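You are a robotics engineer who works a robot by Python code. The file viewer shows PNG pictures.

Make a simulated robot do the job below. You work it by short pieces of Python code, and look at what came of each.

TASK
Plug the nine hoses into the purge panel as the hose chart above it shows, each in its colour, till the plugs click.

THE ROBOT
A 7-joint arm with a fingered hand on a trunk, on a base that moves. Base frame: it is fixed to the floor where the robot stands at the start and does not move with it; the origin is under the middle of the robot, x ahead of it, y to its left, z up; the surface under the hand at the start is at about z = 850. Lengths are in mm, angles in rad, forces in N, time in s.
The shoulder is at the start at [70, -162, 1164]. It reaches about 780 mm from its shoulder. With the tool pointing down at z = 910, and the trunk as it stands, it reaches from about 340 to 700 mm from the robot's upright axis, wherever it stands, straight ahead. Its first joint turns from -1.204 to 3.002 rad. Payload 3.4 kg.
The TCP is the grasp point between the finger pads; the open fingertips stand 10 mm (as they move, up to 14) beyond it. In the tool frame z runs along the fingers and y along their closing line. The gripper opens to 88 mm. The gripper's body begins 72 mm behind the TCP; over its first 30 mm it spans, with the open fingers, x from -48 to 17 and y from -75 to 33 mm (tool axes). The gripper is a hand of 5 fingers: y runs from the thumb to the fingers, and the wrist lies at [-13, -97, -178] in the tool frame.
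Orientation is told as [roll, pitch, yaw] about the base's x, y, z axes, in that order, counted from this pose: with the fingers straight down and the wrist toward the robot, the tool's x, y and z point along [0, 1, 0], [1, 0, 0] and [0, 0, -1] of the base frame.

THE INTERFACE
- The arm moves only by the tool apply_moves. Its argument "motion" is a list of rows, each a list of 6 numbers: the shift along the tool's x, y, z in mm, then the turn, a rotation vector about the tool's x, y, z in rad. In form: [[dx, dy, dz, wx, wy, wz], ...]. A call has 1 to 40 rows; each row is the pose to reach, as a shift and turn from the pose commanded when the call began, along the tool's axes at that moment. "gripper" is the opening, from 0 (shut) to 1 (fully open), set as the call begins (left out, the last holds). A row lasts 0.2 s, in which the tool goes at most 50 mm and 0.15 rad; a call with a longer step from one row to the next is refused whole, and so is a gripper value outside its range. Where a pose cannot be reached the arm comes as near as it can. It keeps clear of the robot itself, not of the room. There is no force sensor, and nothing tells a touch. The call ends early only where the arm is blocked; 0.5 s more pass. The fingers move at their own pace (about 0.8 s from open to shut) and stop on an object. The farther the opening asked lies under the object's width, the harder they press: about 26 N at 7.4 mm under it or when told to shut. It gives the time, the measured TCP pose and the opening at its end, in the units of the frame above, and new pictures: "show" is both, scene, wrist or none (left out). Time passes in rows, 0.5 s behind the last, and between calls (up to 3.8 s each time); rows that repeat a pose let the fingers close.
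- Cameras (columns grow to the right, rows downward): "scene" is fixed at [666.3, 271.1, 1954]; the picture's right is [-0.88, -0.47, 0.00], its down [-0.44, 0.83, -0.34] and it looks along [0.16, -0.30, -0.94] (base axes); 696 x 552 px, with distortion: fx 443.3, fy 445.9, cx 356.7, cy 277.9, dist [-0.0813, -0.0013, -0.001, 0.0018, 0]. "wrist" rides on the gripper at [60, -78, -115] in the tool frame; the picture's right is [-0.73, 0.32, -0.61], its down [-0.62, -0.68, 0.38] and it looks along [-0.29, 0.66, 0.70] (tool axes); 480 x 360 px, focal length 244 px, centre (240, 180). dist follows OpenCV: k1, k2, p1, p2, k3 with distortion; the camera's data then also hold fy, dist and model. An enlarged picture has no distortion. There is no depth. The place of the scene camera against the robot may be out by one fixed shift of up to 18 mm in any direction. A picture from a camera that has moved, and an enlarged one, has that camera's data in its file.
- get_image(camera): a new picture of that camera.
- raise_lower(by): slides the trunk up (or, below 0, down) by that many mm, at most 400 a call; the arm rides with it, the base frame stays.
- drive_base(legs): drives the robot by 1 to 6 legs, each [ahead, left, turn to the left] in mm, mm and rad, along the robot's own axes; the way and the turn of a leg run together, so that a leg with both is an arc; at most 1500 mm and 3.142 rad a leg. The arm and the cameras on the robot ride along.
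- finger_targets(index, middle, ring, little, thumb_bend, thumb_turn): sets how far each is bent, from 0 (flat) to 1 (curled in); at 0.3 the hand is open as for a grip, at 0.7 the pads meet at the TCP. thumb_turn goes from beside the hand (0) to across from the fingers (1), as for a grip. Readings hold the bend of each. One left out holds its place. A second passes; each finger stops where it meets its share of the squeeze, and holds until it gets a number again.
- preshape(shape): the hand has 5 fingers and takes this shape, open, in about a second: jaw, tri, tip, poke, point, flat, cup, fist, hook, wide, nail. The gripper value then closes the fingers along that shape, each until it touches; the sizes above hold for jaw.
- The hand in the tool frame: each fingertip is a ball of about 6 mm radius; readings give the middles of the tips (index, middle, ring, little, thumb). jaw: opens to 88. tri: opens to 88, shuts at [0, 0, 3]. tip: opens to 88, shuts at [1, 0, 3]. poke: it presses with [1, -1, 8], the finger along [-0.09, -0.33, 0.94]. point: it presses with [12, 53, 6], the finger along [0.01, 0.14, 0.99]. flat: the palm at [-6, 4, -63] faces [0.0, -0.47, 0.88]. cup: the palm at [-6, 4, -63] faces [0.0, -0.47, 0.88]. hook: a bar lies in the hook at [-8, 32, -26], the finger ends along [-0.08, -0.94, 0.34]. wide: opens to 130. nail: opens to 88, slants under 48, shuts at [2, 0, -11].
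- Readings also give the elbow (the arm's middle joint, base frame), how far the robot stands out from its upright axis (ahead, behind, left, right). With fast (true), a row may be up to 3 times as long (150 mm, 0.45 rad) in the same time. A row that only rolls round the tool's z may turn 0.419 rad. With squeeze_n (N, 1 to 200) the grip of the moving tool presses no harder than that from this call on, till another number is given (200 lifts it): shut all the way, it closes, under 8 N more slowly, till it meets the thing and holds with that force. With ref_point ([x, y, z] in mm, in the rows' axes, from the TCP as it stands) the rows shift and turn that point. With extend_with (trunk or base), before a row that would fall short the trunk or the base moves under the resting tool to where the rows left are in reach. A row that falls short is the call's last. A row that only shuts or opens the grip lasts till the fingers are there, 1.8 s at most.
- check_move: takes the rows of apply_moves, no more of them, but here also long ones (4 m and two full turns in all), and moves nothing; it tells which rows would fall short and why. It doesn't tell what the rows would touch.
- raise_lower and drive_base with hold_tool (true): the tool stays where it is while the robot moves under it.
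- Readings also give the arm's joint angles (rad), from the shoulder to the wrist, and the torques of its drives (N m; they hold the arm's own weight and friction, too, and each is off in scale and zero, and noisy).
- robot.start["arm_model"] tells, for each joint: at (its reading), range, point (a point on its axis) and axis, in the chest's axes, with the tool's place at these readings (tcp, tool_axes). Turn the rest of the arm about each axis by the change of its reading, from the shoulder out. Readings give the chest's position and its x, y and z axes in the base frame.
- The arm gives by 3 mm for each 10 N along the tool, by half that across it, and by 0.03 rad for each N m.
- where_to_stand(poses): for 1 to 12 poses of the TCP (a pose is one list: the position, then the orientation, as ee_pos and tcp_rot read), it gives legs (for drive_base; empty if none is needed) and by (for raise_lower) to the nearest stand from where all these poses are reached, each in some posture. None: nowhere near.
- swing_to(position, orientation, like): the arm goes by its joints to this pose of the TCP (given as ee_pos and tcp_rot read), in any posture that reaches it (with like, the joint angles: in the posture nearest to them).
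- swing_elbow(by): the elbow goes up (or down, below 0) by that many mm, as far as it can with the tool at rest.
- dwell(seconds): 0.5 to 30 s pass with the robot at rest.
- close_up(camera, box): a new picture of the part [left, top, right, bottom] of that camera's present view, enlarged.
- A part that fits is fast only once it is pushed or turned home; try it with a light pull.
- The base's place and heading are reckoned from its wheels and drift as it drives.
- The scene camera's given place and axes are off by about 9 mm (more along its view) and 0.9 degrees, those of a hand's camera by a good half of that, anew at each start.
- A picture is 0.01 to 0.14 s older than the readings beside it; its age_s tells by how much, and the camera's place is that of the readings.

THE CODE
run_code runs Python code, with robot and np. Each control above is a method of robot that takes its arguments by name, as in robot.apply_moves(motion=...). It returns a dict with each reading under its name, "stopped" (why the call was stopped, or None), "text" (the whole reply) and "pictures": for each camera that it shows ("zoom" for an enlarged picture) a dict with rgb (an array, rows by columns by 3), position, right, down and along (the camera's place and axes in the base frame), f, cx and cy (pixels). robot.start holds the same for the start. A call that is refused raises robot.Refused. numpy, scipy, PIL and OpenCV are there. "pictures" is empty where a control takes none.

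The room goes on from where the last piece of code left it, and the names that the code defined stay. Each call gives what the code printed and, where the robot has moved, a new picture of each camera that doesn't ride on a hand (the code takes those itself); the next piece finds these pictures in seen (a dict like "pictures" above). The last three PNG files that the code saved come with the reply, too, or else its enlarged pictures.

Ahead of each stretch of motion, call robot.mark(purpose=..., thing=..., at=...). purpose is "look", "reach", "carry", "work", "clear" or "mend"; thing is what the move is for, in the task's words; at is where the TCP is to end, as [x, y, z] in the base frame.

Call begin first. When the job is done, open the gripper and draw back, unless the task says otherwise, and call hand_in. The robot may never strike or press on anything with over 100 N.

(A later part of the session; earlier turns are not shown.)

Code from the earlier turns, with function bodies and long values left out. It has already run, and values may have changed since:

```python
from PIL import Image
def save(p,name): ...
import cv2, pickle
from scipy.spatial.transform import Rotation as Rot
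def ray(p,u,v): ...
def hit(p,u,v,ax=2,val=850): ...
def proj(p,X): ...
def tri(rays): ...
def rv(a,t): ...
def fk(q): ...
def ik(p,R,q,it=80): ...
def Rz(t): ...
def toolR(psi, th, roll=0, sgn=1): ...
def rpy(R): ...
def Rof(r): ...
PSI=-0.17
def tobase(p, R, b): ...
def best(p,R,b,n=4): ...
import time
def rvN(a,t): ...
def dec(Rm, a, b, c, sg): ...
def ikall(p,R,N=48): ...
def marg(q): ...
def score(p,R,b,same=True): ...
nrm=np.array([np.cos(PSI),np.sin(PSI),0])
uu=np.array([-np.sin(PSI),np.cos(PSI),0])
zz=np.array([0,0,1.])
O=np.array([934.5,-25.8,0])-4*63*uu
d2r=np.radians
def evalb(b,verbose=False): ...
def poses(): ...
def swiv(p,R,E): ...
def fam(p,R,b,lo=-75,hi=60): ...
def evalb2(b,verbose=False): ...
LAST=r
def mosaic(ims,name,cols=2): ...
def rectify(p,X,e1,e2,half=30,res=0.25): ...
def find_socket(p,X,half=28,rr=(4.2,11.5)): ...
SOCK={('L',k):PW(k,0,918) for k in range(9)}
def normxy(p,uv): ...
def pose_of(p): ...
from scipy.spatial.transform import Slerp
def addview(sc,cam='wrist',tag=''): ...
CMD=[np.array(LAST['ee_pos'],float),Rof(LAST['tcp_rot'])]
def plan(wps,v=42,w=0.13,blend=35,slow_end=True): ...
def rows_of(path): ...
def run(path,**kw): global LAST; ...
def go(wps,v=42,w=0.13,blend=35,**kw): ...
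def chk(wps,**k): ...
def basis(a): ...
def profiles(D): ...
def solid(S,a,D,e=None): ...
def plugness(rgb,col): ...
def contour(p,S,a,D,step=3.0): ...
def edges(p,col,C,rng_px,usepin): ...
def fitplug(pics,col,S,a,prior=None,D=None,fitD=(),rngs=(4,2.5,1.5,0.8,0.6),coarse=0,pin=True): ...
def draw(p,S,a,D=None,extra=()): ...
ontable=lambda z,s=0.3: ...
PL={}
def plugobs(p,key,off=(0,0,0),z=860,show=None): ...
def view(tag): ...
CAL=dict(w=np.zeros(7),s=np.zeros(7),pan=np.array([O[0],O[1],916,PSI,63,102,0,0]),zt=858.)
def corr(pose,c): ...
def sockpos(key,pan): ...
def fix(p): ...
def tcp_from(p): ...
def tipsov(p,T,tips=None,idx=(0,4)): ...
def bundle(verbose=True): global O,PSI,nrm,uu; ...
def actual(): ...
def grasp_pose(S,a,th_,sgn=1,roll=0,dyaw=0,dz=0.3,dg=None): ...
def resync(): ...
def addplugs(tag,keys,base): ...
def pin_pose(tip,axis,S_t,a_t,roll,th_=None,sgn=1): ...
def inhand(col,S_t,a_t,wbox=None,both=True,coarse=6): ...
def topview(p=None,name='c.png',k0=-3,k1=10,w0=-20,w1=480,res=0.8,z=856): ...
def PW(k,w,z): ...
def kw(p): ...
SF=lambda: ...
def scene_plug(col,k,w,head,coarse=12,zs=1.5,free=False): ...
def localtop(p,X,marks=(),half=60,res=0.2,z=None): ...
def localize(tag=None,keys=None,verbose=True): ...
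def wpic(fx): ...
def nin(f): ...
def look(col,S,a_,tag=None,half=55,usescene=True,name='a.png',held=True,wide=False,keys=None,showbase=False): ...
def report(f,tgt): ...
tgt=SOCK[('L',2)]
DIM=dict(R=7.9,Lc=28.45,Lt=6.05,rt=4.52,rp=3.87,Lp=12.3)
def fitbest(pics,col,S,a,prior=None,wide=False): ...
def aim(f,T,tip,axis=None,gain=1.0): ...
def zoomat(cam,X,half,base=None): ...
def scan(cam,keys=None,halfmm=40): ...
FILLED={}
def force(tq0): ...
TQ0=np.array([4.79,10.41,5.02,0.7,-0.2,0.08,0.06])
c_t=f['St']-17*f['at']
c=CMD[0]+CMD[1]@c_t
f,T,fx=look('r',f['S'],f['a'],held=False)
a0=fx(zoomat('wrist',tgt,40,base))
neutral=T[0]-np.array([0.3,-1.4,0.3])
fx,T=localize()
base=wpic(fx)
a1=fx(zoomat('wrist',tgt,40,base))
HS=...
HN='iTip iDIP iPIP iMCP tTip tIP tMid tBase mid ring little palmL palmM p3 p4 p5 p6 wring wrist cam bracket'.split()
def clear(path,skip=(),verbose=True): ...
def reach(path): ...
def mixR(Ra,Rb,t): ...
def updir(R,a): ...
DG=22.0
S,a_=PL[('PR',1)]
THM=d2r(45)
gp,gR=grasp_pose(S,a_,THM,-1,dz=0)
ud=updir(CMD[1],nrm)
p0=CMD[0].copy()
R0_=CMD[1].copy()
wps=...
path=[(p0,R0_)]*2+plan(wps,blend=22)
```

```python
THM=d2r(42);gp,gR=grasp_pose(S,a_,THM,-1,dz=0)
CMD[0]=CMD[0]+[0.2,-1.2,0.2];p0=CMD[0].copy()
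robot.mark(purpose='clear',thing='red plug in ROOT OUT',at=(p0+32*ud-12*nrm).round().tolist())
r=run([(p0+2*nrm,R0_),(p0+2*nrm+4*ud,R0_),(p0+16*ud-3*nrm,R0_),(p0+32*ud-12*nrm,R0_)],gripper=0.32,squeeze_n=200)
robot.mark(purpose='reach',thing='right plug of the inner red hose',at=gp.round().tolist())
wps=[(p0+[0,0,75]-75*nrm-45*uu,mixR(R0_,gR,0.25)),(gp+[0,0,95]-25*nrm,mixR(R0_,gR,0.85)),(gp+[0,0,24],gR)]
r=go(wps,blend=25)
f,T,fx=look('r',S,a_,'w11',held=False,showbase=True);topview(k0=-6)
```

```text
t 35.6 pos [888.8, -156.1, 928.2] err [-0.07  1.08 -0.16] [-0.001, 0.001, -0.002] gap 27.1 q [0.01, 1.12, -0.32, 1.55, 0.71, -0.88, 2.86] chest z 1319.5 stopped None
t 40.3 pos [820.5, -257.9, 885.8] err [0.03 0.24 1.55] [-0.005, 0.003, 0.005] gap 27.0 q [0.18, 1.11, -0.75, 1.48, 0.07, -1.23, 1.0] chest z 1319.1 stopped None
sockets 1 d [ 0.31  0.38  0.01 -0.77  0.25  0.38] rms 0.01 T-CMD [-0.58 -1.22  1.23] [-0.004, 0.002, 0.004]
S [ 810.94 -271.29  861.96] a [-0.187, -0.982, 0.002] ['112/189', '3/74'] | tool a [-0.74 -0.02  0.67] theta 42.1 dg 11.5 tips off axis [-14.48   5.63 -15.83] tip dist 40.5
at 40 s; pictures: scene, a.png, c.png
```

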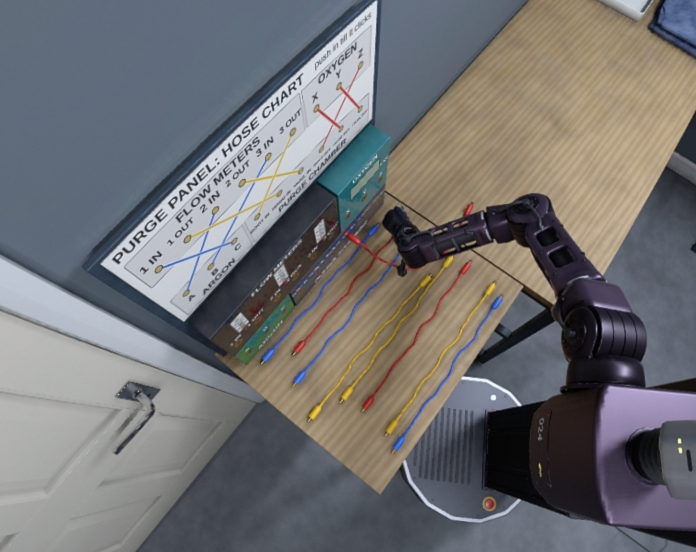

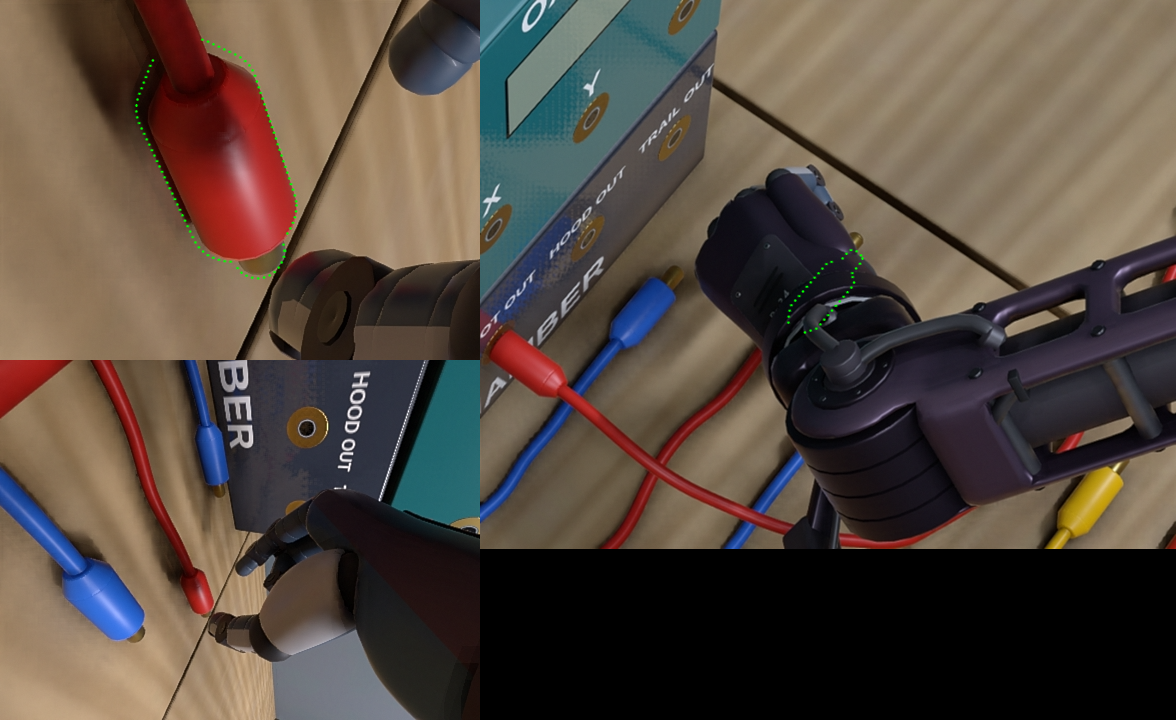

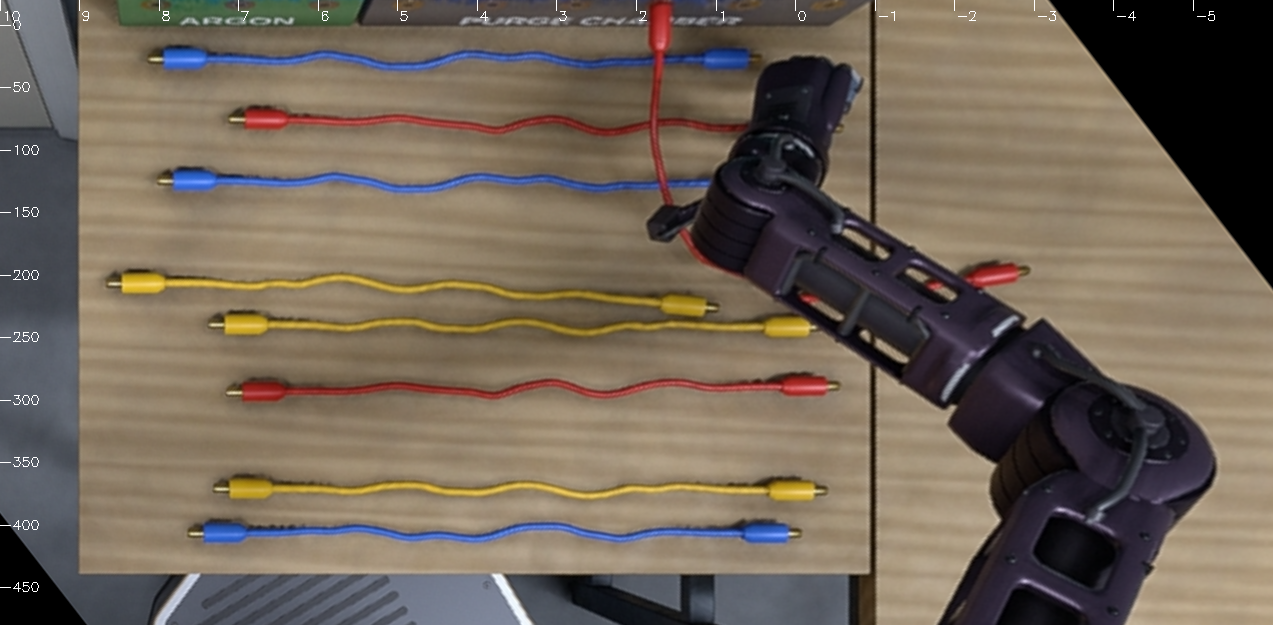

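```python
def plugness(rgb,col):
    f=np.asarray(rgb).astype(np.float32);R,G,B=f[...,0],f[...,1],f[...,2];s=f.sum(2)+15
    if col=='r':m=(R-np.maximum(G,B))/s-0.30
    elif col=='b':m=(B-np.maximum(R,G))/s-0.16
    else:m=np.minimum((np.minimum(R,G)-B)/s-0.235,(G-0.62*R)/s*3)
    return m
bundle(False)
def measure_lying(col,S,a_,tag=None,usescene=False,zs=0.4,name='a.png',az=0.01):
    fx,T=localize(tag);base=wpic(fx)
    pics=[fx(zoomat('wrist',S-12*a_,48,base))]
    ps=fix(zoomat('scene',S-12*a_,58,SF()))
    if usescene:pics.append(ps)
    f=fitbest(pics,col,S,a_,lambda S_,a:np.array([(S_[2]-S[2])/zs,(a[2]-a_[2])/az]))
    print('lying S',f['S'],'moved',f['S']-S,'a',np.round(f['a'],3).tolist(),f['info'],f['sd'])
    ims=[np.vstack([draw(pics[0],f['S'],f['a']),np.asarray(base['rgb']).astype(np.uint8)]),draw(ps,f['S'],f['a'])]
    h=max(i.shape[0] for i in ims);Image.fromarray(np.hstack([np.pad(i,((0,h-i.shape[0]),(0,0),(0,0))) for i in ims])).save(name)
    return f,T,fx
S,a_=PL[('PR',1)]
f,T,fx=measure_lying('r',S,a_);print(LAST['fingertips'])
```

```text
sockets 1 d [ 0.1   0.38  0.07 -0.83 -0.03  0.17] rms 0.01 T-CMD [-0.62 -1.22  0.98] [-0.004, 0.002, 0.004]
lying S [ 813.86 -280.74  857.95] moved [-1.68  1.39  0.52] a [-0.156, -0.988, 0.011] ['98/197'] [0.16 0.57 0.25 0.01 0.01]
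[[-0.4, 19.3, 3.1], [-7.6, -2.2, -40.2], [-21.4, -6.7, -46.2], [-30.1, -6.5, -52.3], [0.6, -21.2, 2.4]]
at 40 s; pictures: a.png
```

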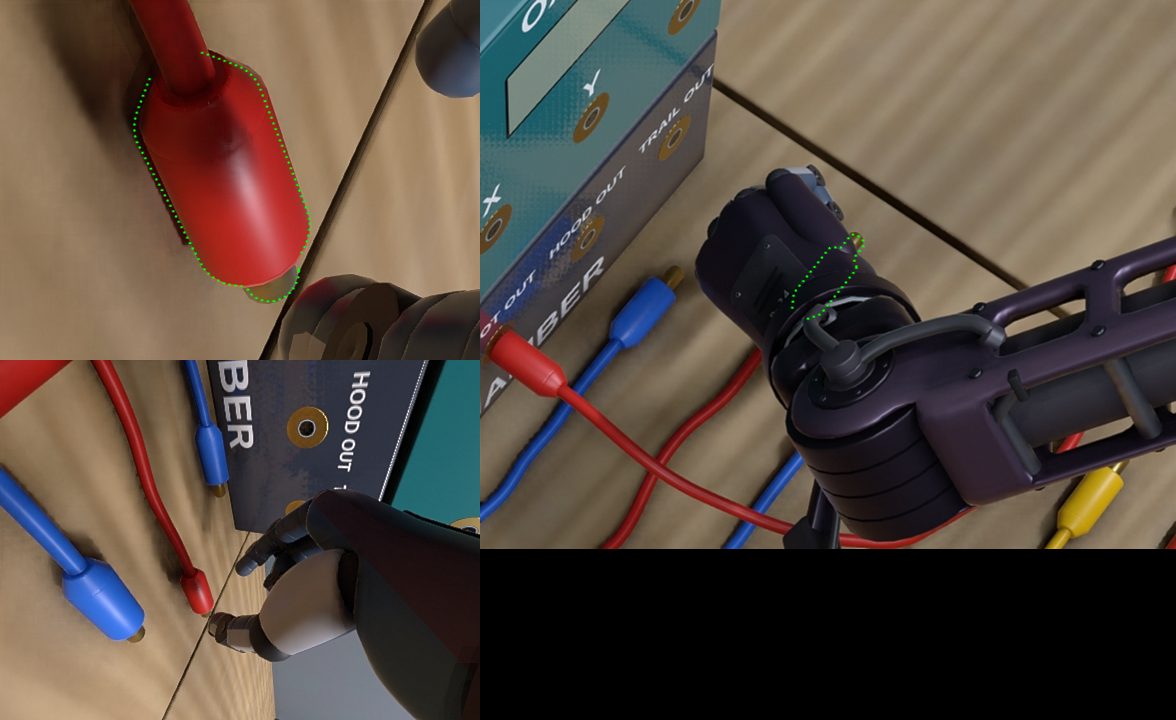

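```python
S=(S+f['S'])/2;S[2]=CAL['zt']
gp,gR=grasp_pose(S,a_,THM,-1,dz=-2.7)
r=go([(gp+[0.4,0.8,0],gR)],v=14)
print(LAST['fingertips'],LAST['joint torques'])
r=run([(CMD[0],CMD[1])],gripper=0.0,squeeze_n=18)
print(LAST['fingertips'],LAST['joint torques'])
f,T,fx=look('r',S,a_,usescene=False,showbase=True)
print('tips z',[(T[0]+T[1]@np.array(t))[2].round(1) for t in LAST['fingertips']])
```

```text
t 41.5 pos [820.4, -255.7, 860.5] err [0.41 1.14 3.24] [-0.003, -0.002, 0.003] gap 27.0 q [0.19, 1.03, -0.76, 1.37, 0.01, -1.18, 1.02] chest z 1320.1 stopped None
[[-0.4, 19.3, 3.1], [-7.6, -2.2, -40.2], [-21.4, -6.7, -46.2], [-30.1, -6.5, -52.3], [-1.1, -21.3, 2.9]] [3.48, 9.61, 3.2, 1.26, -0.17, -0.12, 0.08]
t 42.3 pos [821.3, -256.2, 860.1] err [1.31 0.64 2.84] [-0.005, -0.004, 0.003] gap 8.7 q [0.19, 1.03, -0.76, 1.37, 0.01, -1.18, 1.02] chest z 1320.1 stopped None
[[-0.2, 15.2, 5.2], [-7.6, -2.2, -40.2], [-21.4, -6.7, -46.2], [-30.1, -6.5, -52.3], [-0.8, -13.6, 2.8]] [2.6, 9.57, 2.41, 1.77, 0.4, -0.15, 0.13]
sockets 1 d [ 2.06 -0.04 -0.81  0.16  1.7   0.37] rms 0.01 T-CMD [1.36 0.12 1.91] [-0.005, -0.005, 0.005]
S [ 814.78 -280.96  858.54] a [-0.267, -0.963, 0.043] ['67/183'] | tool a [-0.76 -0.11  0.64] theta 39.8 dg 22.2 tips off axis [0.6  0.97 0.87] tip dist 28.9
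tips z [np.float64(855.6), np.float64(894.0), np.float64(907.7), np.float64(918.1), np.float64(857.6)]
at 42 s; pictures: scene, a.png
```

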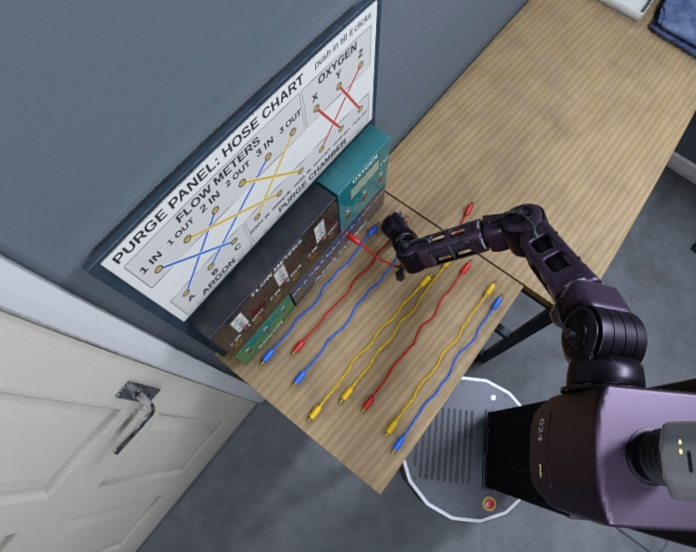

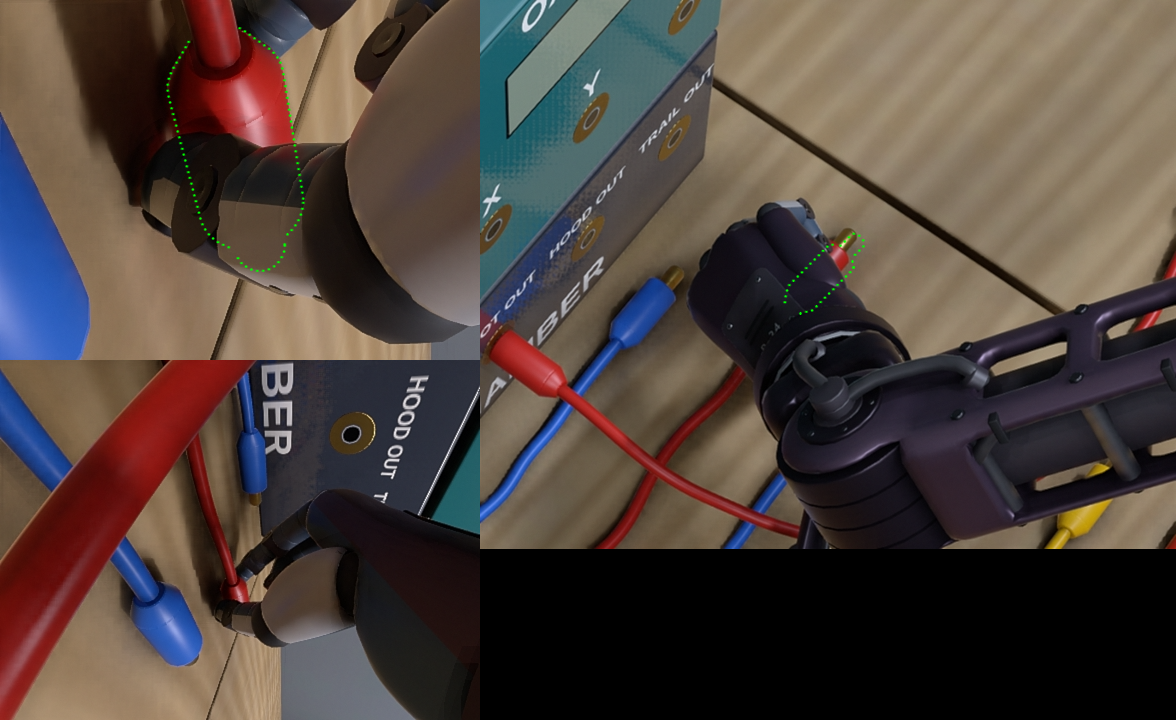

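```python
tgt=SOCK[('L',1)]
at0=np.array([-np.cos(d2r(38)),0,np.sin(d2r(38))]);St0=np.array([-0.5,0,3.5])+22*at0
SC=SF()['position']
def scene_vis(p,R,S,a):
    C=p+HS[:,:3]@R.T;o=[]
    for X in(S+12*a,S,S-10*a):
        d=SC-X;d/=np.linalg.norm(d);v=C-X;t=np.maximum(v@d,0);dist=np.linalg.norm(v-np.outer(t,d),axis=1)-HS[:,3];dist[[0,4]]+=6;o.append(dist.min())
    return np.round(o,0)
for ro in(-30,-15,0,15,30,45):
    pp,RR=pin_pose(tgt-20*nrm,nrm,St0,at0,d2r(ro),d2r(38),-1)
    path=plan([(CMD[0]+[0,0,45],CMD[1]),(pp-30*nrm+[0,0,8],mixR(CMD[1],RR,0.85)),(pp,RR),(pp+35*nrm,RR)])
    print(ro,'vis',scene_vis(pp,RR,tgt-32*nrm,nrm),end=' ');reach(path);clear(path)
```

```text
-30 vis [11.  3. -1.] every row is in reach
16 rows {'panel': (9.7, 15, 'little'), 'table': (30.9, 0, 'iDIP'), 'plugs': (9.7, 15, 'iPIP', ('L', 2))}
-15 vis [ 9. -1. -6.] every row is in reach
16 rows {'panel': (9.7, 15, 'little'), 'table': (30.5, 0, 'iDIP'), 'plugs': (17.8, 15, 'iPIP', ('L', 2))}
0 vis [18. 10.  4.] every row is in reach
16 rows {'panel': (9.7, 15, 'little'), 'table': (30.4, 0, 'iDIP'), 'plugs': (26.5, 15, 'iDIP', ('L', 2))}
15 vis [28. 20. 12.] every row is in reach
16 rows {'panel': (9.7, 15, 'little'), 'table': (30.7, 0, 'iDIP'), 'plugs': (31.9, 15, 'iTip', ('L', 2))}
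30 vis [30. 18.  9.] would fall short: row 16, 17 (row 16: the arm is stretched; short by 3.0 mm and 0.0 rad; the last pose is in reach with the trunk moved by -150.0 mm; with extend_with the robot looks for a place from which the rows are in reach)
17 rows {'panel': (9.7, 16, 'little'), 'table': (30.0, 0, 'iDIP'), 'plugs': (34.3, 15, 'iTip', ('L', 2))}
45 vis [29. 18.  9.] would fall short: row 15, 16, 17 (row 15: joint 6 at its end (1 is at the shoulder); short by 7.0 mm and 0.052 rad; the last pose is in reach with the trunk moved by -200.0 mm; with extend_with the robot looks for a place from which the rows are in reach)
17 rows {'panel': (9.7, 16, 'little'), 'table': (26.0, 15, 'cam'), 'plugs': (37.9, 15, 'iTip', ('L', 2))}
at 42 s; pictures: scene
```

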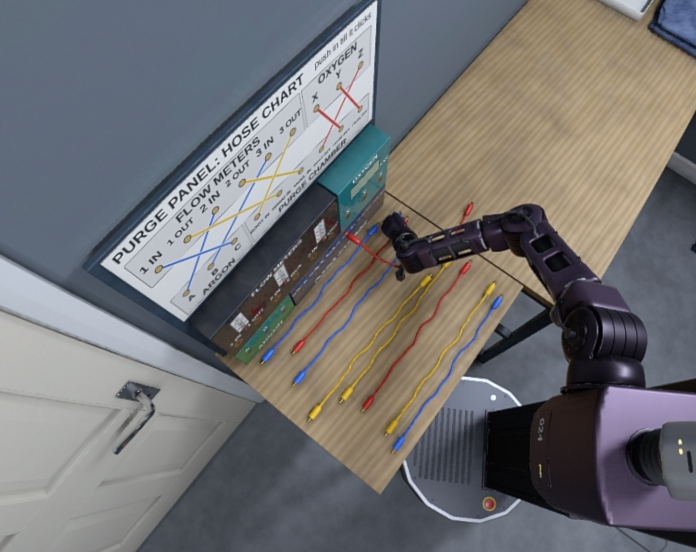

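```python
pp,RR=pin_pose(tgt-18*nrm,nrm,St0,at0,d2r(8),d2r(38),-1)
robot.mark(purpose='carry',thing='red hose plug to HOOD OUT',at=(pp+30*nrm).round().tolist())
r=go([(CMD[0]+[0,0,42],CMD[1]),(pp-28*nrm+[0,0,4],mixR(CMD[1],RR,0.88)),(pp,RR)],v=32,blend=22)
print(LAST['fingertips'])
f,T,fx=look('r',dict(St=St0,at=at0),None,'w12',showbase=True,wide=True);report(f,tgt)
```

```text
t 46.5 pos [855.6, -200.7, 910.9] err [-1.41  0.44 -1.07] [-0.002, -0.0, -0.004] gap 6.0 q [1.07, 1.32, -2.18, 1.11, -2.35, -0.74, 3.0] chest z 1319.5 stopped None
[[1.8, 10.5, 4.4], [-6.8, -2.0, -49.4], [-20.1, -3.5, -54.7], [-30.8, -4.3, -59.1], [0.9, -11.4, 2.7]]
sockets 11 d [ 0.82  0.3  -0.33 -0.86  0.9   0.43] rms 0.01 T-CMD [-0.17  1.59 -0.91] [-0.001, -0.0, -0.002]
S [ 882.44 -206.88  911.19] a [0.917, -0.374, 0.141] ['60/205', '7/82'] | tool a [-0.87 -0.19  0.46] theta 28.2 dg 25.7 tips off axis [ 0.31 -2.54 -0.46] tip dist 22.0
tip from socket: left -4.23 up 3.38 depth -16.91 | axis left -12.1 up 8.1 deg
at 47 s; pictures: scene, a.png
```

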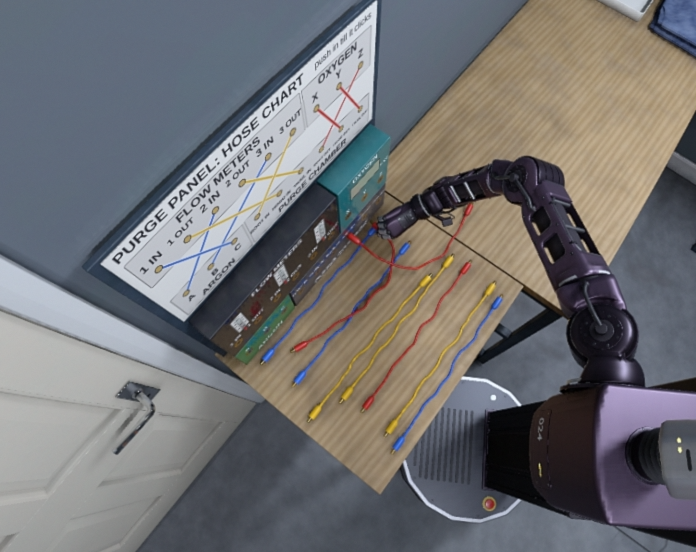

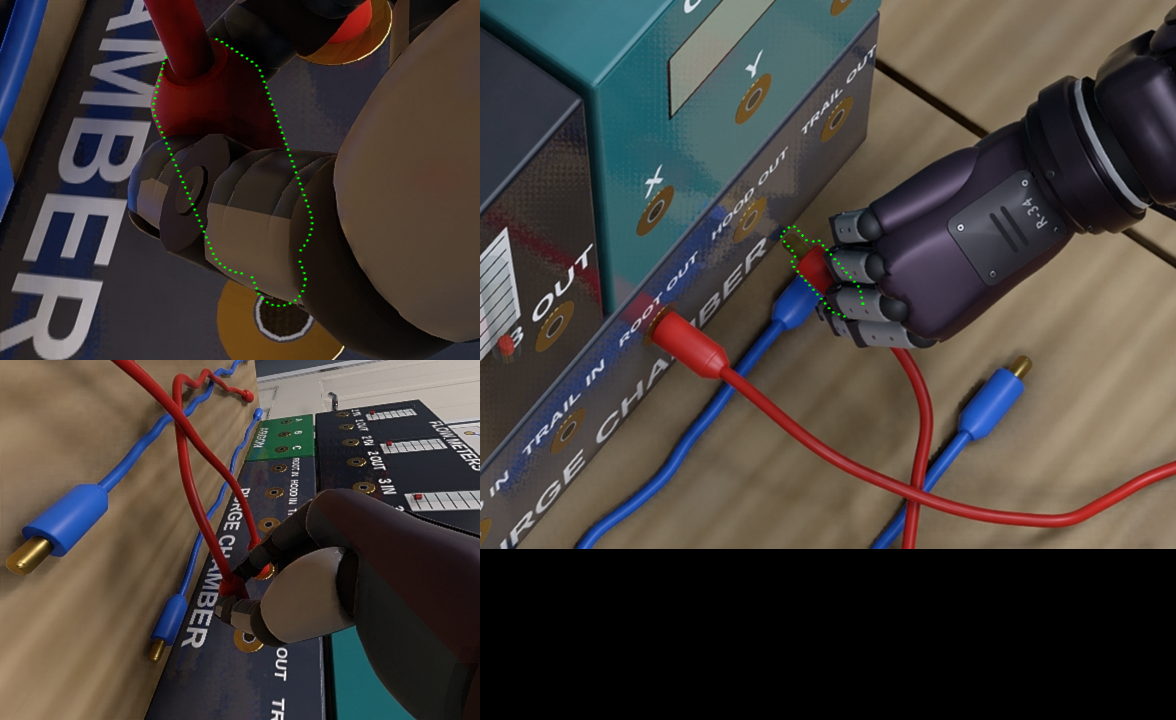

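```python
def crop(p,X,half,scale,gamma=0.6):
    u,v=proj(p,X)[0];x0=int(u-half);y0=int(v-half);im=np.asarray(p['rgb']).astype(np.uint8)
    M=np.array([[scale,0,-x0*scale+(scale-1)/2],[0,scale,-y0*scale+(scale-1)/2]],float)
    out=cv2.warpAffine(im,M,(int(2*half*scale),)*2,flags=cv2.INTER_CUBIC)
    q={k:v for k,v in p.items() if k[0]!='_'};q.update(rgb=(255*(out/255.)**gamma).astype(np.uint8),f=p['f']*scale,fy=p.get('fy',p['f'])*scale,cx=(p['cx']-x0)*scale,cy=(p['cy']-y0)*scale);return q
base=wpic(fx)
pw=fx(zoomat('wrist',f['S']-25*f['a'],40,base));ps=fix(zoomat('scene',f['S'],58,SF()))
cw=crop(pw,f['S']-25*f['a'],150,2);cs=crop(ps,f['S']-3*f['a'],60,5,0.7)
mosaic([cw,cs,draw(cw,f['S'],f['a']),draw(cs,f['S'],f['a'])],'a.png')
```

```text
at 47 s; pictures: a.png
```

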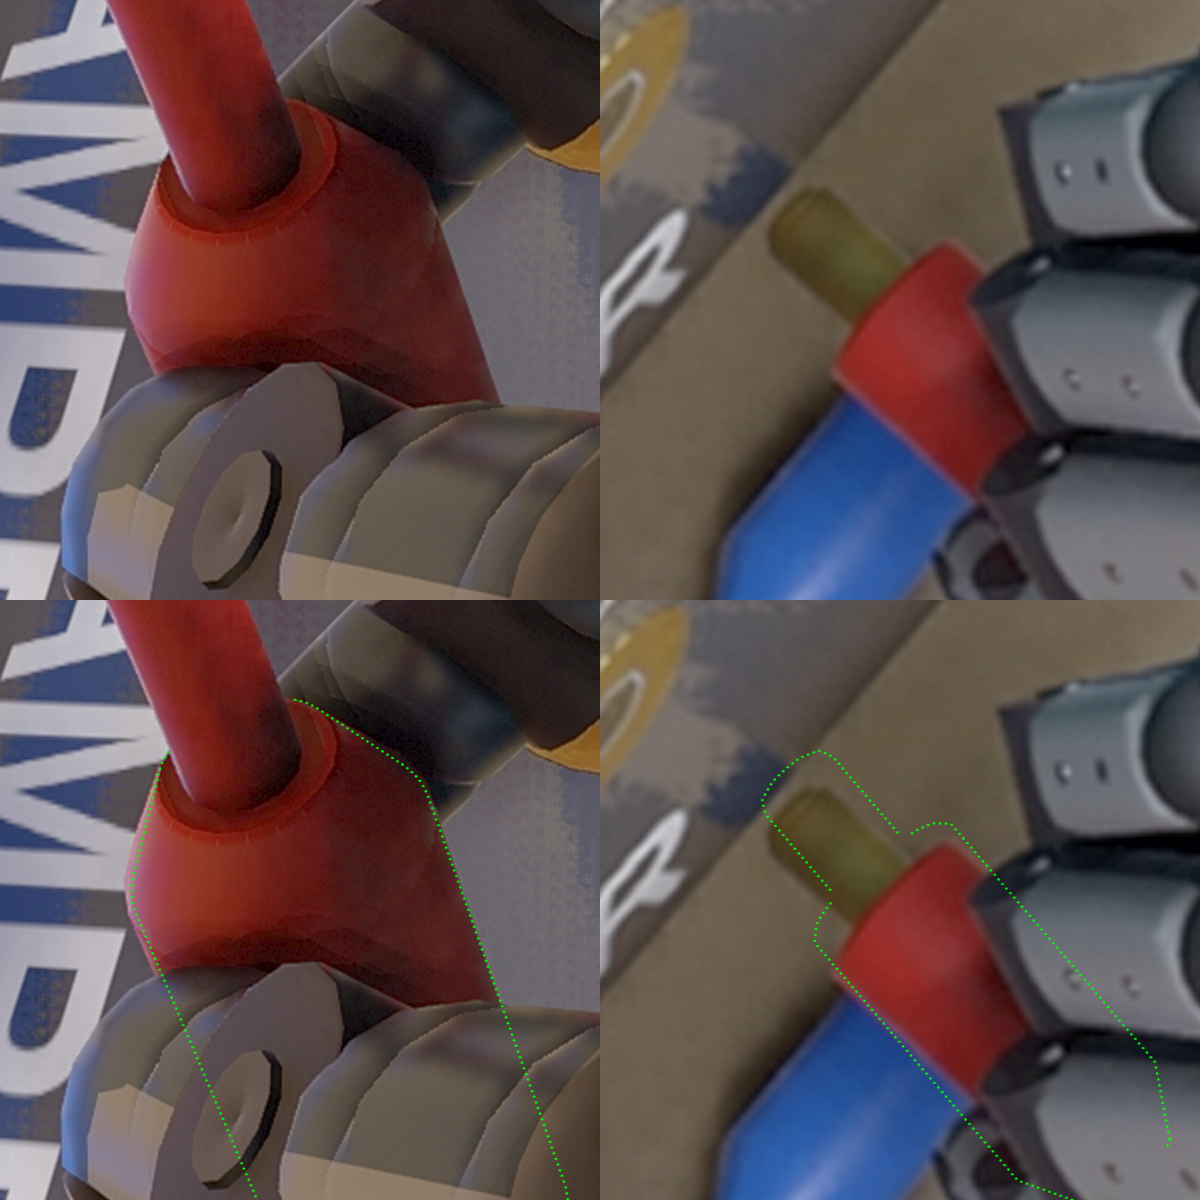

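```python
def edges(p,col,C,rng_px,usepin):
    if '_m' not in p or p.get('_c')!=col:
        p['_m']=cv2.GaussianBlur(np.clip(plugness(p['rgb'],col),-0.35,0.2),(0,0),0.8);p['_c']=col;p['_f']=cv2.GaussianBlur(np.asarray(p['rgb']).astype(np.float32),(0,0),0.7)
    H,W=p['_m'].shape;s=np.arange(-rng_px-4,rng_px+4.01,0.5)
    X=(C[:,4:5]+C[:,6:7]*s-0.5).astype(np.float32);Y=(C[:,5:6]+C[:,7:8]*s-0.5).astype(np.float32)
    m=cv2.remap(p['_m'],X,Y,cv2.INTER_LINEAR);f=cv2.remap(p['_f'],X,Y,cv2.INTER_LINEAR)
    g=np.linalg.norm(np.gradient(f,axis=1),axis=2);off=np.full(len(C),np.nan)
    inb=(X.min(1)>0)&(X.max(1)<W-1)&(Y.min(1)>0)&(Y.max(1)<H-1)
    d=5;drop=np.zeros_like(m);drop[:,d:-d]=(m[:,:-2*d]-m[:,2*d:])*(m[:,:-2*d]>-0.06);wt=np.exp(-0.5*(s/(1.2*rng_px))**2)
    sc=drop*wt;sc[:,:7]=0;sc[:,-7:]=0
    for i in np.where(inb)[0]:
        if C[i,0]==0:
            k=sc[i].argmax()
            if drop[i,k]<0.09 or sc[i,k]<=0:continue
            lo,hi=k-5,k+6
        else:
            if not usepin:continue
            k=7+(g[i]*wt)[7:-7].argmax();lo,hi=k-3,k+4
            if g[i,k]<2.5:continue
        w=g[i,lo:hi]**3;off[i]=(w*s[lo:hi]).sum()/(w.sum()+1e-9)
    return off
def nin(f): return sum(int(s.split('/')[0])*(1 if i==0 else 2.0) for i,s in enumerate(f['info']))
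def fitbest(pics,col,S,a,prior=None,wide=False):
    c=[fitplug(pics,col,S,a,prior,rngs=(3,2,1.5,1,0.7)),fitplug(pics,col,S,a,prior,rngs=(6,5,3,2,1.5,1,0.7)),fitplug(pics,col,S,a,prior,coarse=8,rngs=(3,3,2,1.5,1,0.7))]
    if wide:
        e1,e2=basis(a)
        for d in(e1,-e1,e2,-e2):
            a2=a+0.25*d;a2/=np.linalg.norm(a2);c.append(fitplug(pics,col,S-DG*a+DG*a2,a2,prior,rngs=(4,3,2,1.5,1,0.7)))
    f=max(c,key=nin)
    if len(pics)>1:
        v=f['S']-pics[0]['position'];v/=np.linalg.norm(v)
        c=[f]+[fitplug(pics,col,f['S']+d*v,f['a'],prior,rngs=(2,1.5,1,1,0.7)) for d in(-5,-2.5,2.5,5)];f=max(c,key=nin)
    two=len(pics)>1 and int(f['info'][1].split('/')[0])>20
    g=fitplug(pics,col,f['S'],f['a'],prior,rngs=(1.2,1,0.7,0.5,0.5),fitD=('R',) if two else ())
    if abs(g['D']['R']-DIM['R'])>0.25 or nin(g)<0.9*nin(f): g=fitplug(pics,col,f['S'],f['a'],prior,rngs=(1,0.7,0.5))
    return g
def look(col,S,a_,tag=None,usescene=True,name='a.png',held=True,wide=False,keys=None,showbase=False):
    fx,T=localize(tag,keys);base=wpic(fx)
    if isinstance(S,dict): S,a_=T[0]+T[1]@S['St'],T[1]@S['at']
    minus=(T[1].T@a_)[0]<0;cen=S-(24 if minus else 8)*a_
    pw=fx(zoomat('wrist',cen,42 if minus else 55,base));ps=fix(zoomat('scene',S-12*a_,58,SF()))
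    tips=np.array(LAST['fingertips']);m=(tips[0]+tips[4])/2;mw=T[0]+T[1]@m
    pr=(lambda S,a:np.cross(mw-S,a)/2.5) if held else None
    f=fitbest([pw,ps] if usescene else [pw],col,S,a_,pr,wide)
    f['St']=T[1].T@(f['S']-T[0]);f['at']=T[1].T@f['a'];v=m-f['St'];dg=-v@f['at'];f['tip']=f['S']+DIM['Lp']*f['a'];f['pics']=(pw,ps)
    f['off']=-(v+dg*f['at'])@updir(np.eye(3),f['at']);f['dg']=dg;f['theta']=np.arctan2(f['at'][2],abs(f['at'][0]))
    print('S',f['S'],f['info'],'R %.2f'%f['D']['R'],'| tool a',f['at'],'theta %.1f dg %.1f'%(np.degrees(f['theta']),dg),'tips beyond axis %.1f'%f['off'],'gap',LAST['finger_gap'],'sd',f['sd'][:5]*[1,1,1,57,57])
    cw=crop(pw,S-(24 if minus else 11)*a_,170 if minus else 200,1.3 if minus else 1.105,0.7);cs=crop(ps,f['S']-8*f['a'],73.7,3,0.75)
    ims=[draw(cw,f['S'],f['a']),draw(cs,f['S'],f['a'])]
    if showbase: ims.append(np.asarray(base['rgb']).astype(np.uint8))
    h=max(i.shape[0] for i in ims);Image.fromarray(np.hstack([np.pad(i,((0,h-i.shape[0]),(0,0),(0,0))) for i in ims])).save(name)
    return f,T,fx
t=time.time();f,T,fx=look('r',f['S'],f['a']);report(f,tgt);print(time.time()-t)
```

```text
sockets 11 d [ 0.82  0.3  -0.33 -0.87  0.88  0.44] rms 0.02 T-CMD [-0.17  1.58 -0.92] [-0.001, -0.0, -0.002]
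S [ 880.77 -205.33  910.58] ['87/249', '40/80'] R 7.73 | tool a [-0.84 -0.09  0.54] theta 32.6 dg 23.7 tips beyond axis 1.1 gap 6.0 sd [0.29 0.2  0.23 0.68 0.59]
tip from socket: left -1.66 up 2.03 depth -18.52 | axis left -5.9 up 4.6 deg
13.478803157806396
at 47 s; pictures: a.png
```

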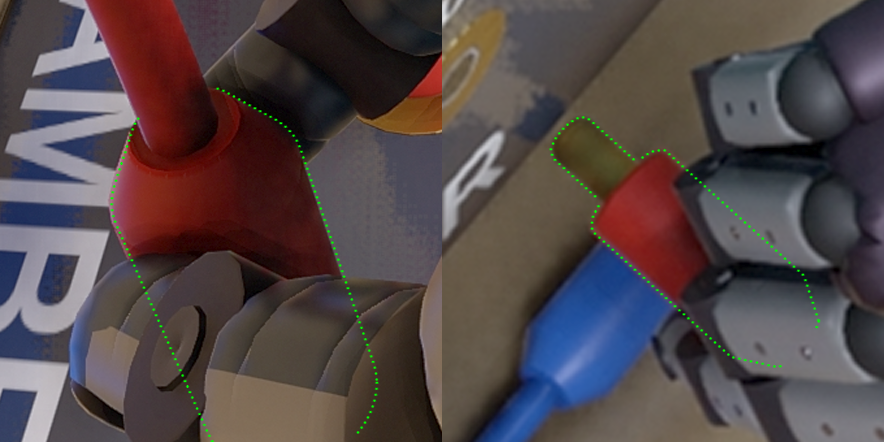

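```python
def aim(f,T,tip,axis=None,gain=1.0,keep=0.4):
    dR=np.eye(3)
    if axis is not None:
        c=np.cross(f['a'],axis);s=np.linalg.norm(c);dR=rv(c/s,gain*np.arctan2(s,f['a']@axis))
    pn=tip-dR@(f['tip']-T[0])
    return pn-keep*(T[0]-CMD[0]),dR@CMD[1]
pp,RR=aim(f,T,tgt-3*nrm,nrm,0.9)
path=plan([(pp,RR)],v=6)
reach(path+[(pp+d*nrm,RR) for d in(8,16,26)]);clear([(pp+15*nrm,RR)])
robot.mark(purpose='work',thing='red hose plug into HOOD OUT',at=(pp+15*nrm).round().tolist())
if reach(path):
    r=run(path);f,T,fx=look('r',f,None,'w13');report(f,tgt);print(LAST['joint torques'])
```

```text
would fall short: row 3, 4, 5, 6, 7, 8 (row 3: joint 3, 7 at its end (1 is at the shoulder); short by 5.0 mm and 0.035 rad; another posture of the arm reaches the last pose; with extend_with the robot looks for a place from which the rows are in reach)
1 rows {'panel': (8.1, 0, 'little'), 'table': (63.6, 0, 'tIP'), 'plugs': (31.6, 0, 'iDIP', ('L', 2))}
would fall short: row 3, 4, 5 (row 3: joint 3, 7 at its end (1 is at the shoulder); short by 5.0 mm and 0.035 rad; another posture of the arm reaches the last pose; with extend_with the robot looks for a place from which the rows are in reach)
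at 47 s; pictures: scene
```

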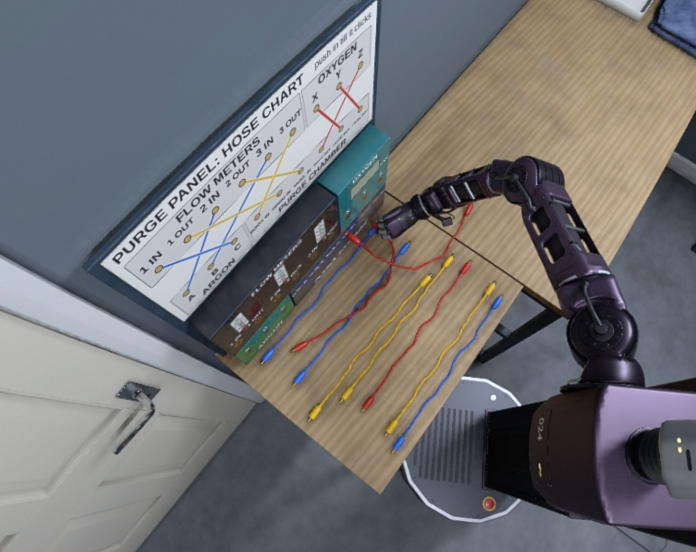

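```python
def chestfr(p,R):
    Cx=np.array(LAST['chest axes']).T;return Cx.T@(p-np.array(LAST['chest position'])),Cx.T@R
def manifold(p,R,step=10,lo=-100,hi=130,dz=0):
    pp,RR=chestfr(p-[0,0,dz],R);q,E,d=ikall(pp,RR,360//step)
    if not len(q):print('out of reach',d);return
    s=swiv(pp,RR,E);m=(q[:,5]<0)&(q[:,1]<1.6+0*s)&(s>lo)&(s<hi)
    for i in np.where(m)[0][np.argsort(s[m])]: print('%5.0f'%s[i],q[i],'%.2f'%marg(q[i]),'elbow z %.0f'%(E[i,2]+LAST['chest position'][2]+dz))
print(LAST['joint angles'],LAST['elbow'])
manifold(*CMD);print();manifold(pp+20*nrm,RR)
```

```text
[1.072, 1.325, -2.18, 1.114, -2.346, -0.735, 2.997] [589.9, -249.9, 1260.2]
  -92 [ 0.27  0.45  1.05  1.08  0.97 -1.54 -2.33] -0.13 elbow z 1066
  -82 [ 0.2   0.49  0.93  1.08  1.11 -1.46 -2.28] -0.05 elbow z 1067
  -72 [ 0.12  0.55  0.81  1.08  1.25 -1.37 -2.24] 0.04 elbow z 1071
  -62 [ 0.06  0.61  0.7   1.08  1.39 -1.28 -2.22] 0.14 elbow z 1078
  -52 [-0.01  0.67  0.58  1.08  1.53 -1.18 -2.2 ] 0.23 elbow z 1088
  -42 [-0.06  0.75  0.46  1.08  1.68 -1.08 -2.21] 0.33 elbow z 1101
  -32 [-0.11  0.82  0.34  1.08  1.84 -0.99 -2.23] 0.43 elbow z 1115
  -22 [-0.14  0.9   0.21  1.08  2.01 -0.9  -2.27] 0.52 elbow z 1131
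  -12 [-0.16  0.98  0.07  1.08  2.19 -0.81 -2.34] 0.60 elbow z 1148
   -2 [-0.16  1.07 -0.08  1.08  2.4  -0.74 -2.43] 0.46 elbow z 1166
    8 [-0.13  1.15 -0.26  1.08  2.64 -0.68 -2.55] 0.22 elbow z 1184
   18 [-0.05  1.22 -0.49  1.08  2.9  -0.65 -2.69] -0.04 elbow z 1202
   28 [ 0.11  1.29 -0.8   1.08 -3.11 -0.64 -2.86] -0.25 elbow z 1218
   38 [ 0.39  1.34 -1.22  1.08 -2.84 -0.66 -3.01] -0.01 elbow z 1233
   48 [ 0.75  1.34 -1.72  1.08 -2.58 -0.7   3.13] -0.13 elbow z 1246
   58 [ 1.07  1.31 -2.19  1.08 -2.35 -0.76  3.01] -0.01 elbow z 1257
   68 [ 1.27  1.25 -2.54  1.08 -2.15 -0.83  2.93] 0.03 elbow z 1265
   78 [ 1.38  1.18 -2.79  1.08 -1.96 -0.92  2.87] -0.23 elbow z 1270
   88 [ 1.43  1.1  -2.99  1.08 -1.8  -1.01  2.84] -0.43 elbow z 1272
   98 [ 1.44  1.02  3.13  1.08 -1.64 -1.11  2.82] -0.56 elbow z 1271
  108 [ 1.43  0.93  2.98  1.08 -1.5  -1.2   2.82] -0.42 elbow z 1267
  118 [ 1.4   0.85  2.85  1.08 -1.36 -1.3   2.83] -0.29 elbow z 1260
  128 [ 1.36  0.78  2.73  1.08 -1.22 -1.39  2.86] -0.16 elbow z 1250

  -91 [ 0.48  0.66  0.9   0.61  0.94 -1.5  -2.46] -0.08 elbow z 1124
  -81 [ 0.43  0.69  0.76  0.61  1.11 -1.45 -2.43] -0.04 elbow z 1125
  -71 [ 0.39  0.73  0.62  0.61  1.27 -1.4  -2.41] 0.02 elbow z 1127
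  -61 [ 0.36  0.77  0.47  0.61  1.43 -1.34 -2.4 ] 0.07 elbow z 1130
  -51 [ 0.33  0.82  0.32  0.61  1.59 -1.29 -2.39] 0.13 elbow z 1135
  -41 [ 0.32  0.86  0.17  0.61  1.76 -1.23 -2.4 ] 0.18 elbow z 1141
  -31 [ 0.31  0.91  0.    0.61  1.93 -1.18 -2.42] 0.24 elbow z 1149
  -21 [ 0.32  0.96 -0.17  0.61  2.11 -1.12 -2.44] 0.29 elbow z 1157
  -11 [ 0.34  1.   -0.36  0.61  2.29 -1.08 -2.48] 0.33 elbow z 1165
   -1 [ 0.38  1.05 -0.56  0.61  2.48 -1.04 -2.53] 0.37 elbow z 1174
    9 [ 0.44  1.09 -0.78  0.61  2.67 -1.01 -2.58] 0.19 elbow z 1183
   19 [ 0.53  1.12 -1.02  0.61  2.87 -0.99 -2.65] -0.01 elbow z 1191
   29 [ 0.63  1.13 -1.28  0.61  3.07 -0.98 -2.71] -0.21 elbow z 1199
   39 [ 0.74  1.14 -1.55  0.61 -3.01 -0.98 -2.78] -0.14 elbow z 1207
   49 [ 0.85  1.14 -1.82  0.61 -2.8  -1.   -2.85] 0.06 elbow z 1213
   59 [ 0.96  1.12 -2.09  0.61 -2.61 -1.02 -2.91] 0.10 elbow z 1218
   69 [ 1.04  1.09 -2.33  0.61 -2.41 -1.05 -2.96] 0.04 elbow z 1222
   79 [ 1.11  1.05 -2.56  0.61 -2.23 -1.09 -3.  ] -0.00 elbow z 1225
   89 [ 1.15  1.01 -2.76  0.61 -2.05 -1.14 -3.04] -0.19 elbow z 1226
   99 [ 1.18  0.96 -2.95  0.61 -1.87 -1.19 -3.06] -0.38 elbow z 1225
  109 [ 1.19  0.92 -3.12  0.61 -1.7  -1.25 -3.07] -0.56 elbow z 1223
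  119 [ 1.18  0.87  3.    0.61 -1.54 -1.31 -3.08] -0.43 elbow z 1219
  129 [ 1.16  0.82  2.84  0.61 -1.37 -1.36 -3.07] -0.27 elbow z 1215
at 47 s; pictures: none, as the robot has not moved
```

```python
def rolled(p,R,c,ang):
    M=rv(nrm,ang);return c+M@(p-c),M@R
def pocket(p,R,dz):
    pp_,RR_=chestfr(p-[0,0,dz],R);q,E,d=ikall(pp_,RR_,180)
    if not len(q):return -9,None
    m=np.where((q[:,5]<0)&(q[:,4]<-1)&(q[:,6]>1)&(q[:,1]<1.8),marg(q),-9);i=m.argmax();return m[i],q[i]
for dz in(0,-60,-120):
    for ro in(-30,-20,-10,0,10,20):
        o=[pocket(*rolled(pp+d*nrm,RR,tgt,d2r(ro)),dz) for d in(-15,0,12,24)]
        print(dz,ro,np.array([x[0] for x in o]),o[2][1])
```

```text
0 -30 [0.21 0.17 0.13 0.08] [ 1.49  0.47  2.43  1.21 -1.21 -1.01  2.88]
0 -20 [0.15 0.11 0.07 0.01] [ 1.45  0.58  2.49  1.1  -1.25 -1.15  2.94]
0 -10 [ 0.05  0.03 -0.03 -0.09] [ 1.35  0.68  2.57  0.94 -1.26 -1.3   3.03]
0 0 [-0.07 -0.09 -9.   -9.  ] [-2.16  2.54 -1.04  0.7   2.61  1.64  0.2 ]
0 10 [-9. -9. -9. -9.] None
0 20 [-9 -9 -9 -9] None
-60 -30 [0.24 0.19 0.15 0.1 ] [ 1.74  0.49  2.41  1.37 -1.37 -0.97  2.85]
-60 -20 [0.2  0.14 0.1  0.04] [ 1.72  0.61  2.47  1.28 -1.44 -1.1   2.9 ]
-60 -10 [ 0.1   0.07  0.02 -0.03] [ 1.66  0.72  2.54  1.15 -1.47 -1.24  2.98]
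-60 0 [-0.01 -0.02 -0.07 -0.13] [ 1.55  0.81  2.63  1.   -1.46 -1.4   3.08]
-60 10 [-0.15 -0.16 -9.   -9.  ] [-2.08  2.51 -1.09  0.78  2.67  1.86  0.3 ]
-60 20 [-9. -9. -9. -9.] [ 4.05  2.34 -0.87  0.4   2.69  1.78  0.41]
-120 -30 [0.23 0.17 0.11 0.05] [ 1.97  0.5   2.38  1.48 -1.56 -0.9   2.89]
-120 -20 [0.18 0.11 0.06 0.01] [ 1.94  0.59  2.38  1.39 -1.56 -1.09  2.94]
-120 -10 [ 0.11  0.05  0.   -0.05] [ 1.9   0.69  2.42  1.29 -1.58 -1.24  3.  ]
-120 0 [ 0.04 -0.02 -0.07 -0.13] [ 1.83  0.79  2.49  1.17 -1.58 -1.39  3.08]
-120 10 [-0.05 -0.11 -9.   -9.  ] [-1.94  2.57 -1.24  1.01  2.66  2.02  0.33]
-120 20 [-9. -9. -9. -9.] [-2.01  2.47 -1.13  0.83  2.75  2.04  0.43]
at 47 s; pictures: none, as the robot has not moved
```

```python
def pocket(p,R,dz):
    pp_,RR_=chestfr(p-[0,0,dz],R);q,E,d=ikall(pp_,RR_,180)
    if not len(q):return -9,None
    q[:,6]=q[:,6]%(2*np.pi);q[:,4]=q[:,4]%(2*np.pi)-2*np.pi
    m=np.where((q[:,5]<0)&(q[:,2]<0)&(q[:,1]<1.9),marg(q),-9);i=m.argmax();return m[i],q[i]
for dz in(0,-80,-160):
    for ro in(-45,-30,-20,-10,0):
        o=[pocket(*rolled(pp+d*nrm,RR,tgt,d2r(ro)),dz) for d in(-15,0,12,24)]
        print(dz,ro,np.array([x[0] for x in o]),o[2][1])
print(robot.apply_moves.__doc__, [m for m in dir(robot) if m[0]!='_'])
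```

```text
0 -45 [-0.51 -0.48 -0.5  -0.51] [ 1.75  0.9  -3.06  1.31 -2.58 -0.05  3.34]
0 -30 [-0.29 -0.3  -0.3  -0.32] [ 1.67  1.1  -2.85  1.21 -2.64 -0.29  3.3 ]
0 -20 [-0.19 -0.19 -0.22 -0.22] [ 1.56  1.15 -2.74  1.1  -2.53 -0.51  3.22]
0 -10 [-0.11 -0.14 -0.16 -0.2 ] [ 1.41  1.12 -2.72  0.94 -2.33 -0.79  3.16]
0 0 [-0.1  -0.14 -0.2  -0.27] [ 1.2   1.05 -2.73  0.7  -2.11 -1.1   3.2 ]
-80 -45 [-2.17 -2.12 -2.02 -1.79] [ 2.15  1.03 -3.13  1.5  -4.41 -0.23  5.02]
-80 -30 [-1.26 -1.16 -0.92 -0.73] [ 2.18  1.17 -3.13  1.41 -3.32 -0.28  3.92]
-80 -20 [-0.44 -0.53 -0.54 -0.51] [ 2.14  1.22 -3.11  1.32 -2.9  -0.45  3.54]
-80 -10 [-0.2  -0.28 -0.43 -0.41] [ 2.01  1.28 -3.    1.21 -2.73 -0.65  3.41]
-80 0 [-0.15 -0.33 -0.32 -0.32] [ 1.79  1.27 -2.89  1.06 -2.5  -0.89  3.32]
-160 -45 [-2.09 -2.06 -2.02 -1.93] [ 1.89  1.47 -2.13  1.6  -4.87 -0.95  5.03]
-160 -30 [-1.61 -1.57 -1.5  -1.47] [-0.46  1.9  -0.16  1.52 -3.98 -0.48  4.5 ]
-160 -20 [-1.11 -1.06 -1.02 -1.03] [-0.45  1.9  -0.26  1.44 -3.41 -0.51  4.02]
-160 -10 [-0.65 -0.65 -0.68 -0.72] [-0.51  1.89 -0.29  1.35 -2.98 -0.65  3.69]
-160 0 [-0.42 -0.44 -0.49 -0.5 ] [-0.66  1.89 -0.27  1.24 -2.66 -0.85  3.49]
None ['Refused', 'start']
at 47 s; pictures: none, as the robot has not moved
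```

```python
cen=tgt-60*nrm
def Pz(yaw,ro,c=None,thm=d2r(33)):
    R=toolR(PSI+d2r(yaw),thm,d2r(ro),-1);return (cen if c is None else c)-R@np.array([0,0,3.]),R
for yaw,ro in((0,8),(-15,0),(-30,0),(-45,0),(-60,0),(-15,-20),(-30,-20),(-45,-20),(0,-20),(6,0)):
    p,R=Pz(yaw,ro);pp_,RR_=chestfr(p,R);q,E,d=ikall(pp_,RR_,72);s=swiv(pp_,RR_,E);o=[]
    for t in(-50,-25,0,25,50):
        m=np.where((np.abs(s-t)<2.6)&(q[:,5]<0)&(q[:,1]<1.7)&(q[:,1]>0))[0]
        o.append('[%5.2f %5.2f %5.2f]'%tuple(q[m[0],4:]) if len(m) else '-')
    print('%4d %4d'%(yaw,ro),' '.join(o),'q4 %.2f'%q[0,3],'z',[int(E[np.abs(s-t).argmin(),2]+1320) for t in(-50,-25,0)])
```

```text
0    8 [ 1.49 -1.25 -2.12] [ 1.86 -1.01 -2.15] [ 2.32 -0.80 -2.30] [ 2.92 -0.68 -2.61] [-2.71 -0.71 -2.98] q4 1.08 z [1092, 1126, 1169]
 -15    0 [ 1.17 -1.03 -1.68] [ 1.42 -0.74 -1.58] [ 1.74 -0.44 -1.58] [ 2.59 -0.18 -2.13] [-2.06 -0.28  2.81] q4 1.39 z [1075, 1121, 1178]
 -30    0 [ 0.88 -0.91 -1.29] [ 0.98 -0.65 -1.02] [ 0.95 -0.38 -0.65] [ 0.27 -0.17  0.36] [-0.86 -0.30  1.81] q4 1.52 z [1063, 1112, 1173]
 -45    0 [ 0.54 -0.85 -0.79] [ 0.51 -0.68 -0.37] [ 0.35 -0.54  0.16] [ 0.01 -0.47  0.86] [-0.33 -0.53  1.56] q4 1.61 z [1062, 1114, 1178]
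 -60    0 [ 0.20 -0.93 -0.32] [ 0.20 -0.86  0.11] [ 0.16 -0.80  0.56] [ 0.09 -0.75  1.05] [-0.02 -0.74  1.56] q4 1.64 z [1061, 1114, 1179]
 -15  -20 [ 0.74 -1.15 -1.43] [ 0.91 -0.91 -1.18] [ 1.02 -0.65 -0.92] [ 1.01 -0.37 -0.57] [ 0.30 -0.15  0.46] q4 1.51 z [1079, 1131, 1194]
 -30  -20 [ 0.54 -1.14 -1.06] [ 0.68 -0.95 -0.75] [ 0.75 -0.73 -0.42] [ 0.70 -0.51 -0.00] [ 0.36 -0.34  0.69] q4 1.54 z [1078, 1132, 1196]
 -45  -20 [ 0.36 -1.19 -0.71] [ 0.51 -1.05 -0.38] [ 0.61 -0.88 -0.05] [ 0.63 -0.69  0.33] [ 0.52 -0.51  0.81] q4 1.54 z [1078, 1132, 1197]
   0  -20 [ 0.91 -1.22 -1.80] [ 1.14 -0.96 -1.62] [ 1.36 -0.66 -1.49] [ 1.62 -0.36 -1.44] [ 2.75 -0.08 -2.27] q4 1.43 z [1081, 1130, 1190]
   6    0 [ 1.37 -1.30 -2.15] [ 1.73 -1.05 -2.14] [ 2.15 -0.82 -2.25] [ 2.72 -0.66 -2.53] [-2.87 -0.64 -2.95] q4 1.12 z [1095, 1132, 1178]
at 47 s; pictures: none, as the robot has not moved
```

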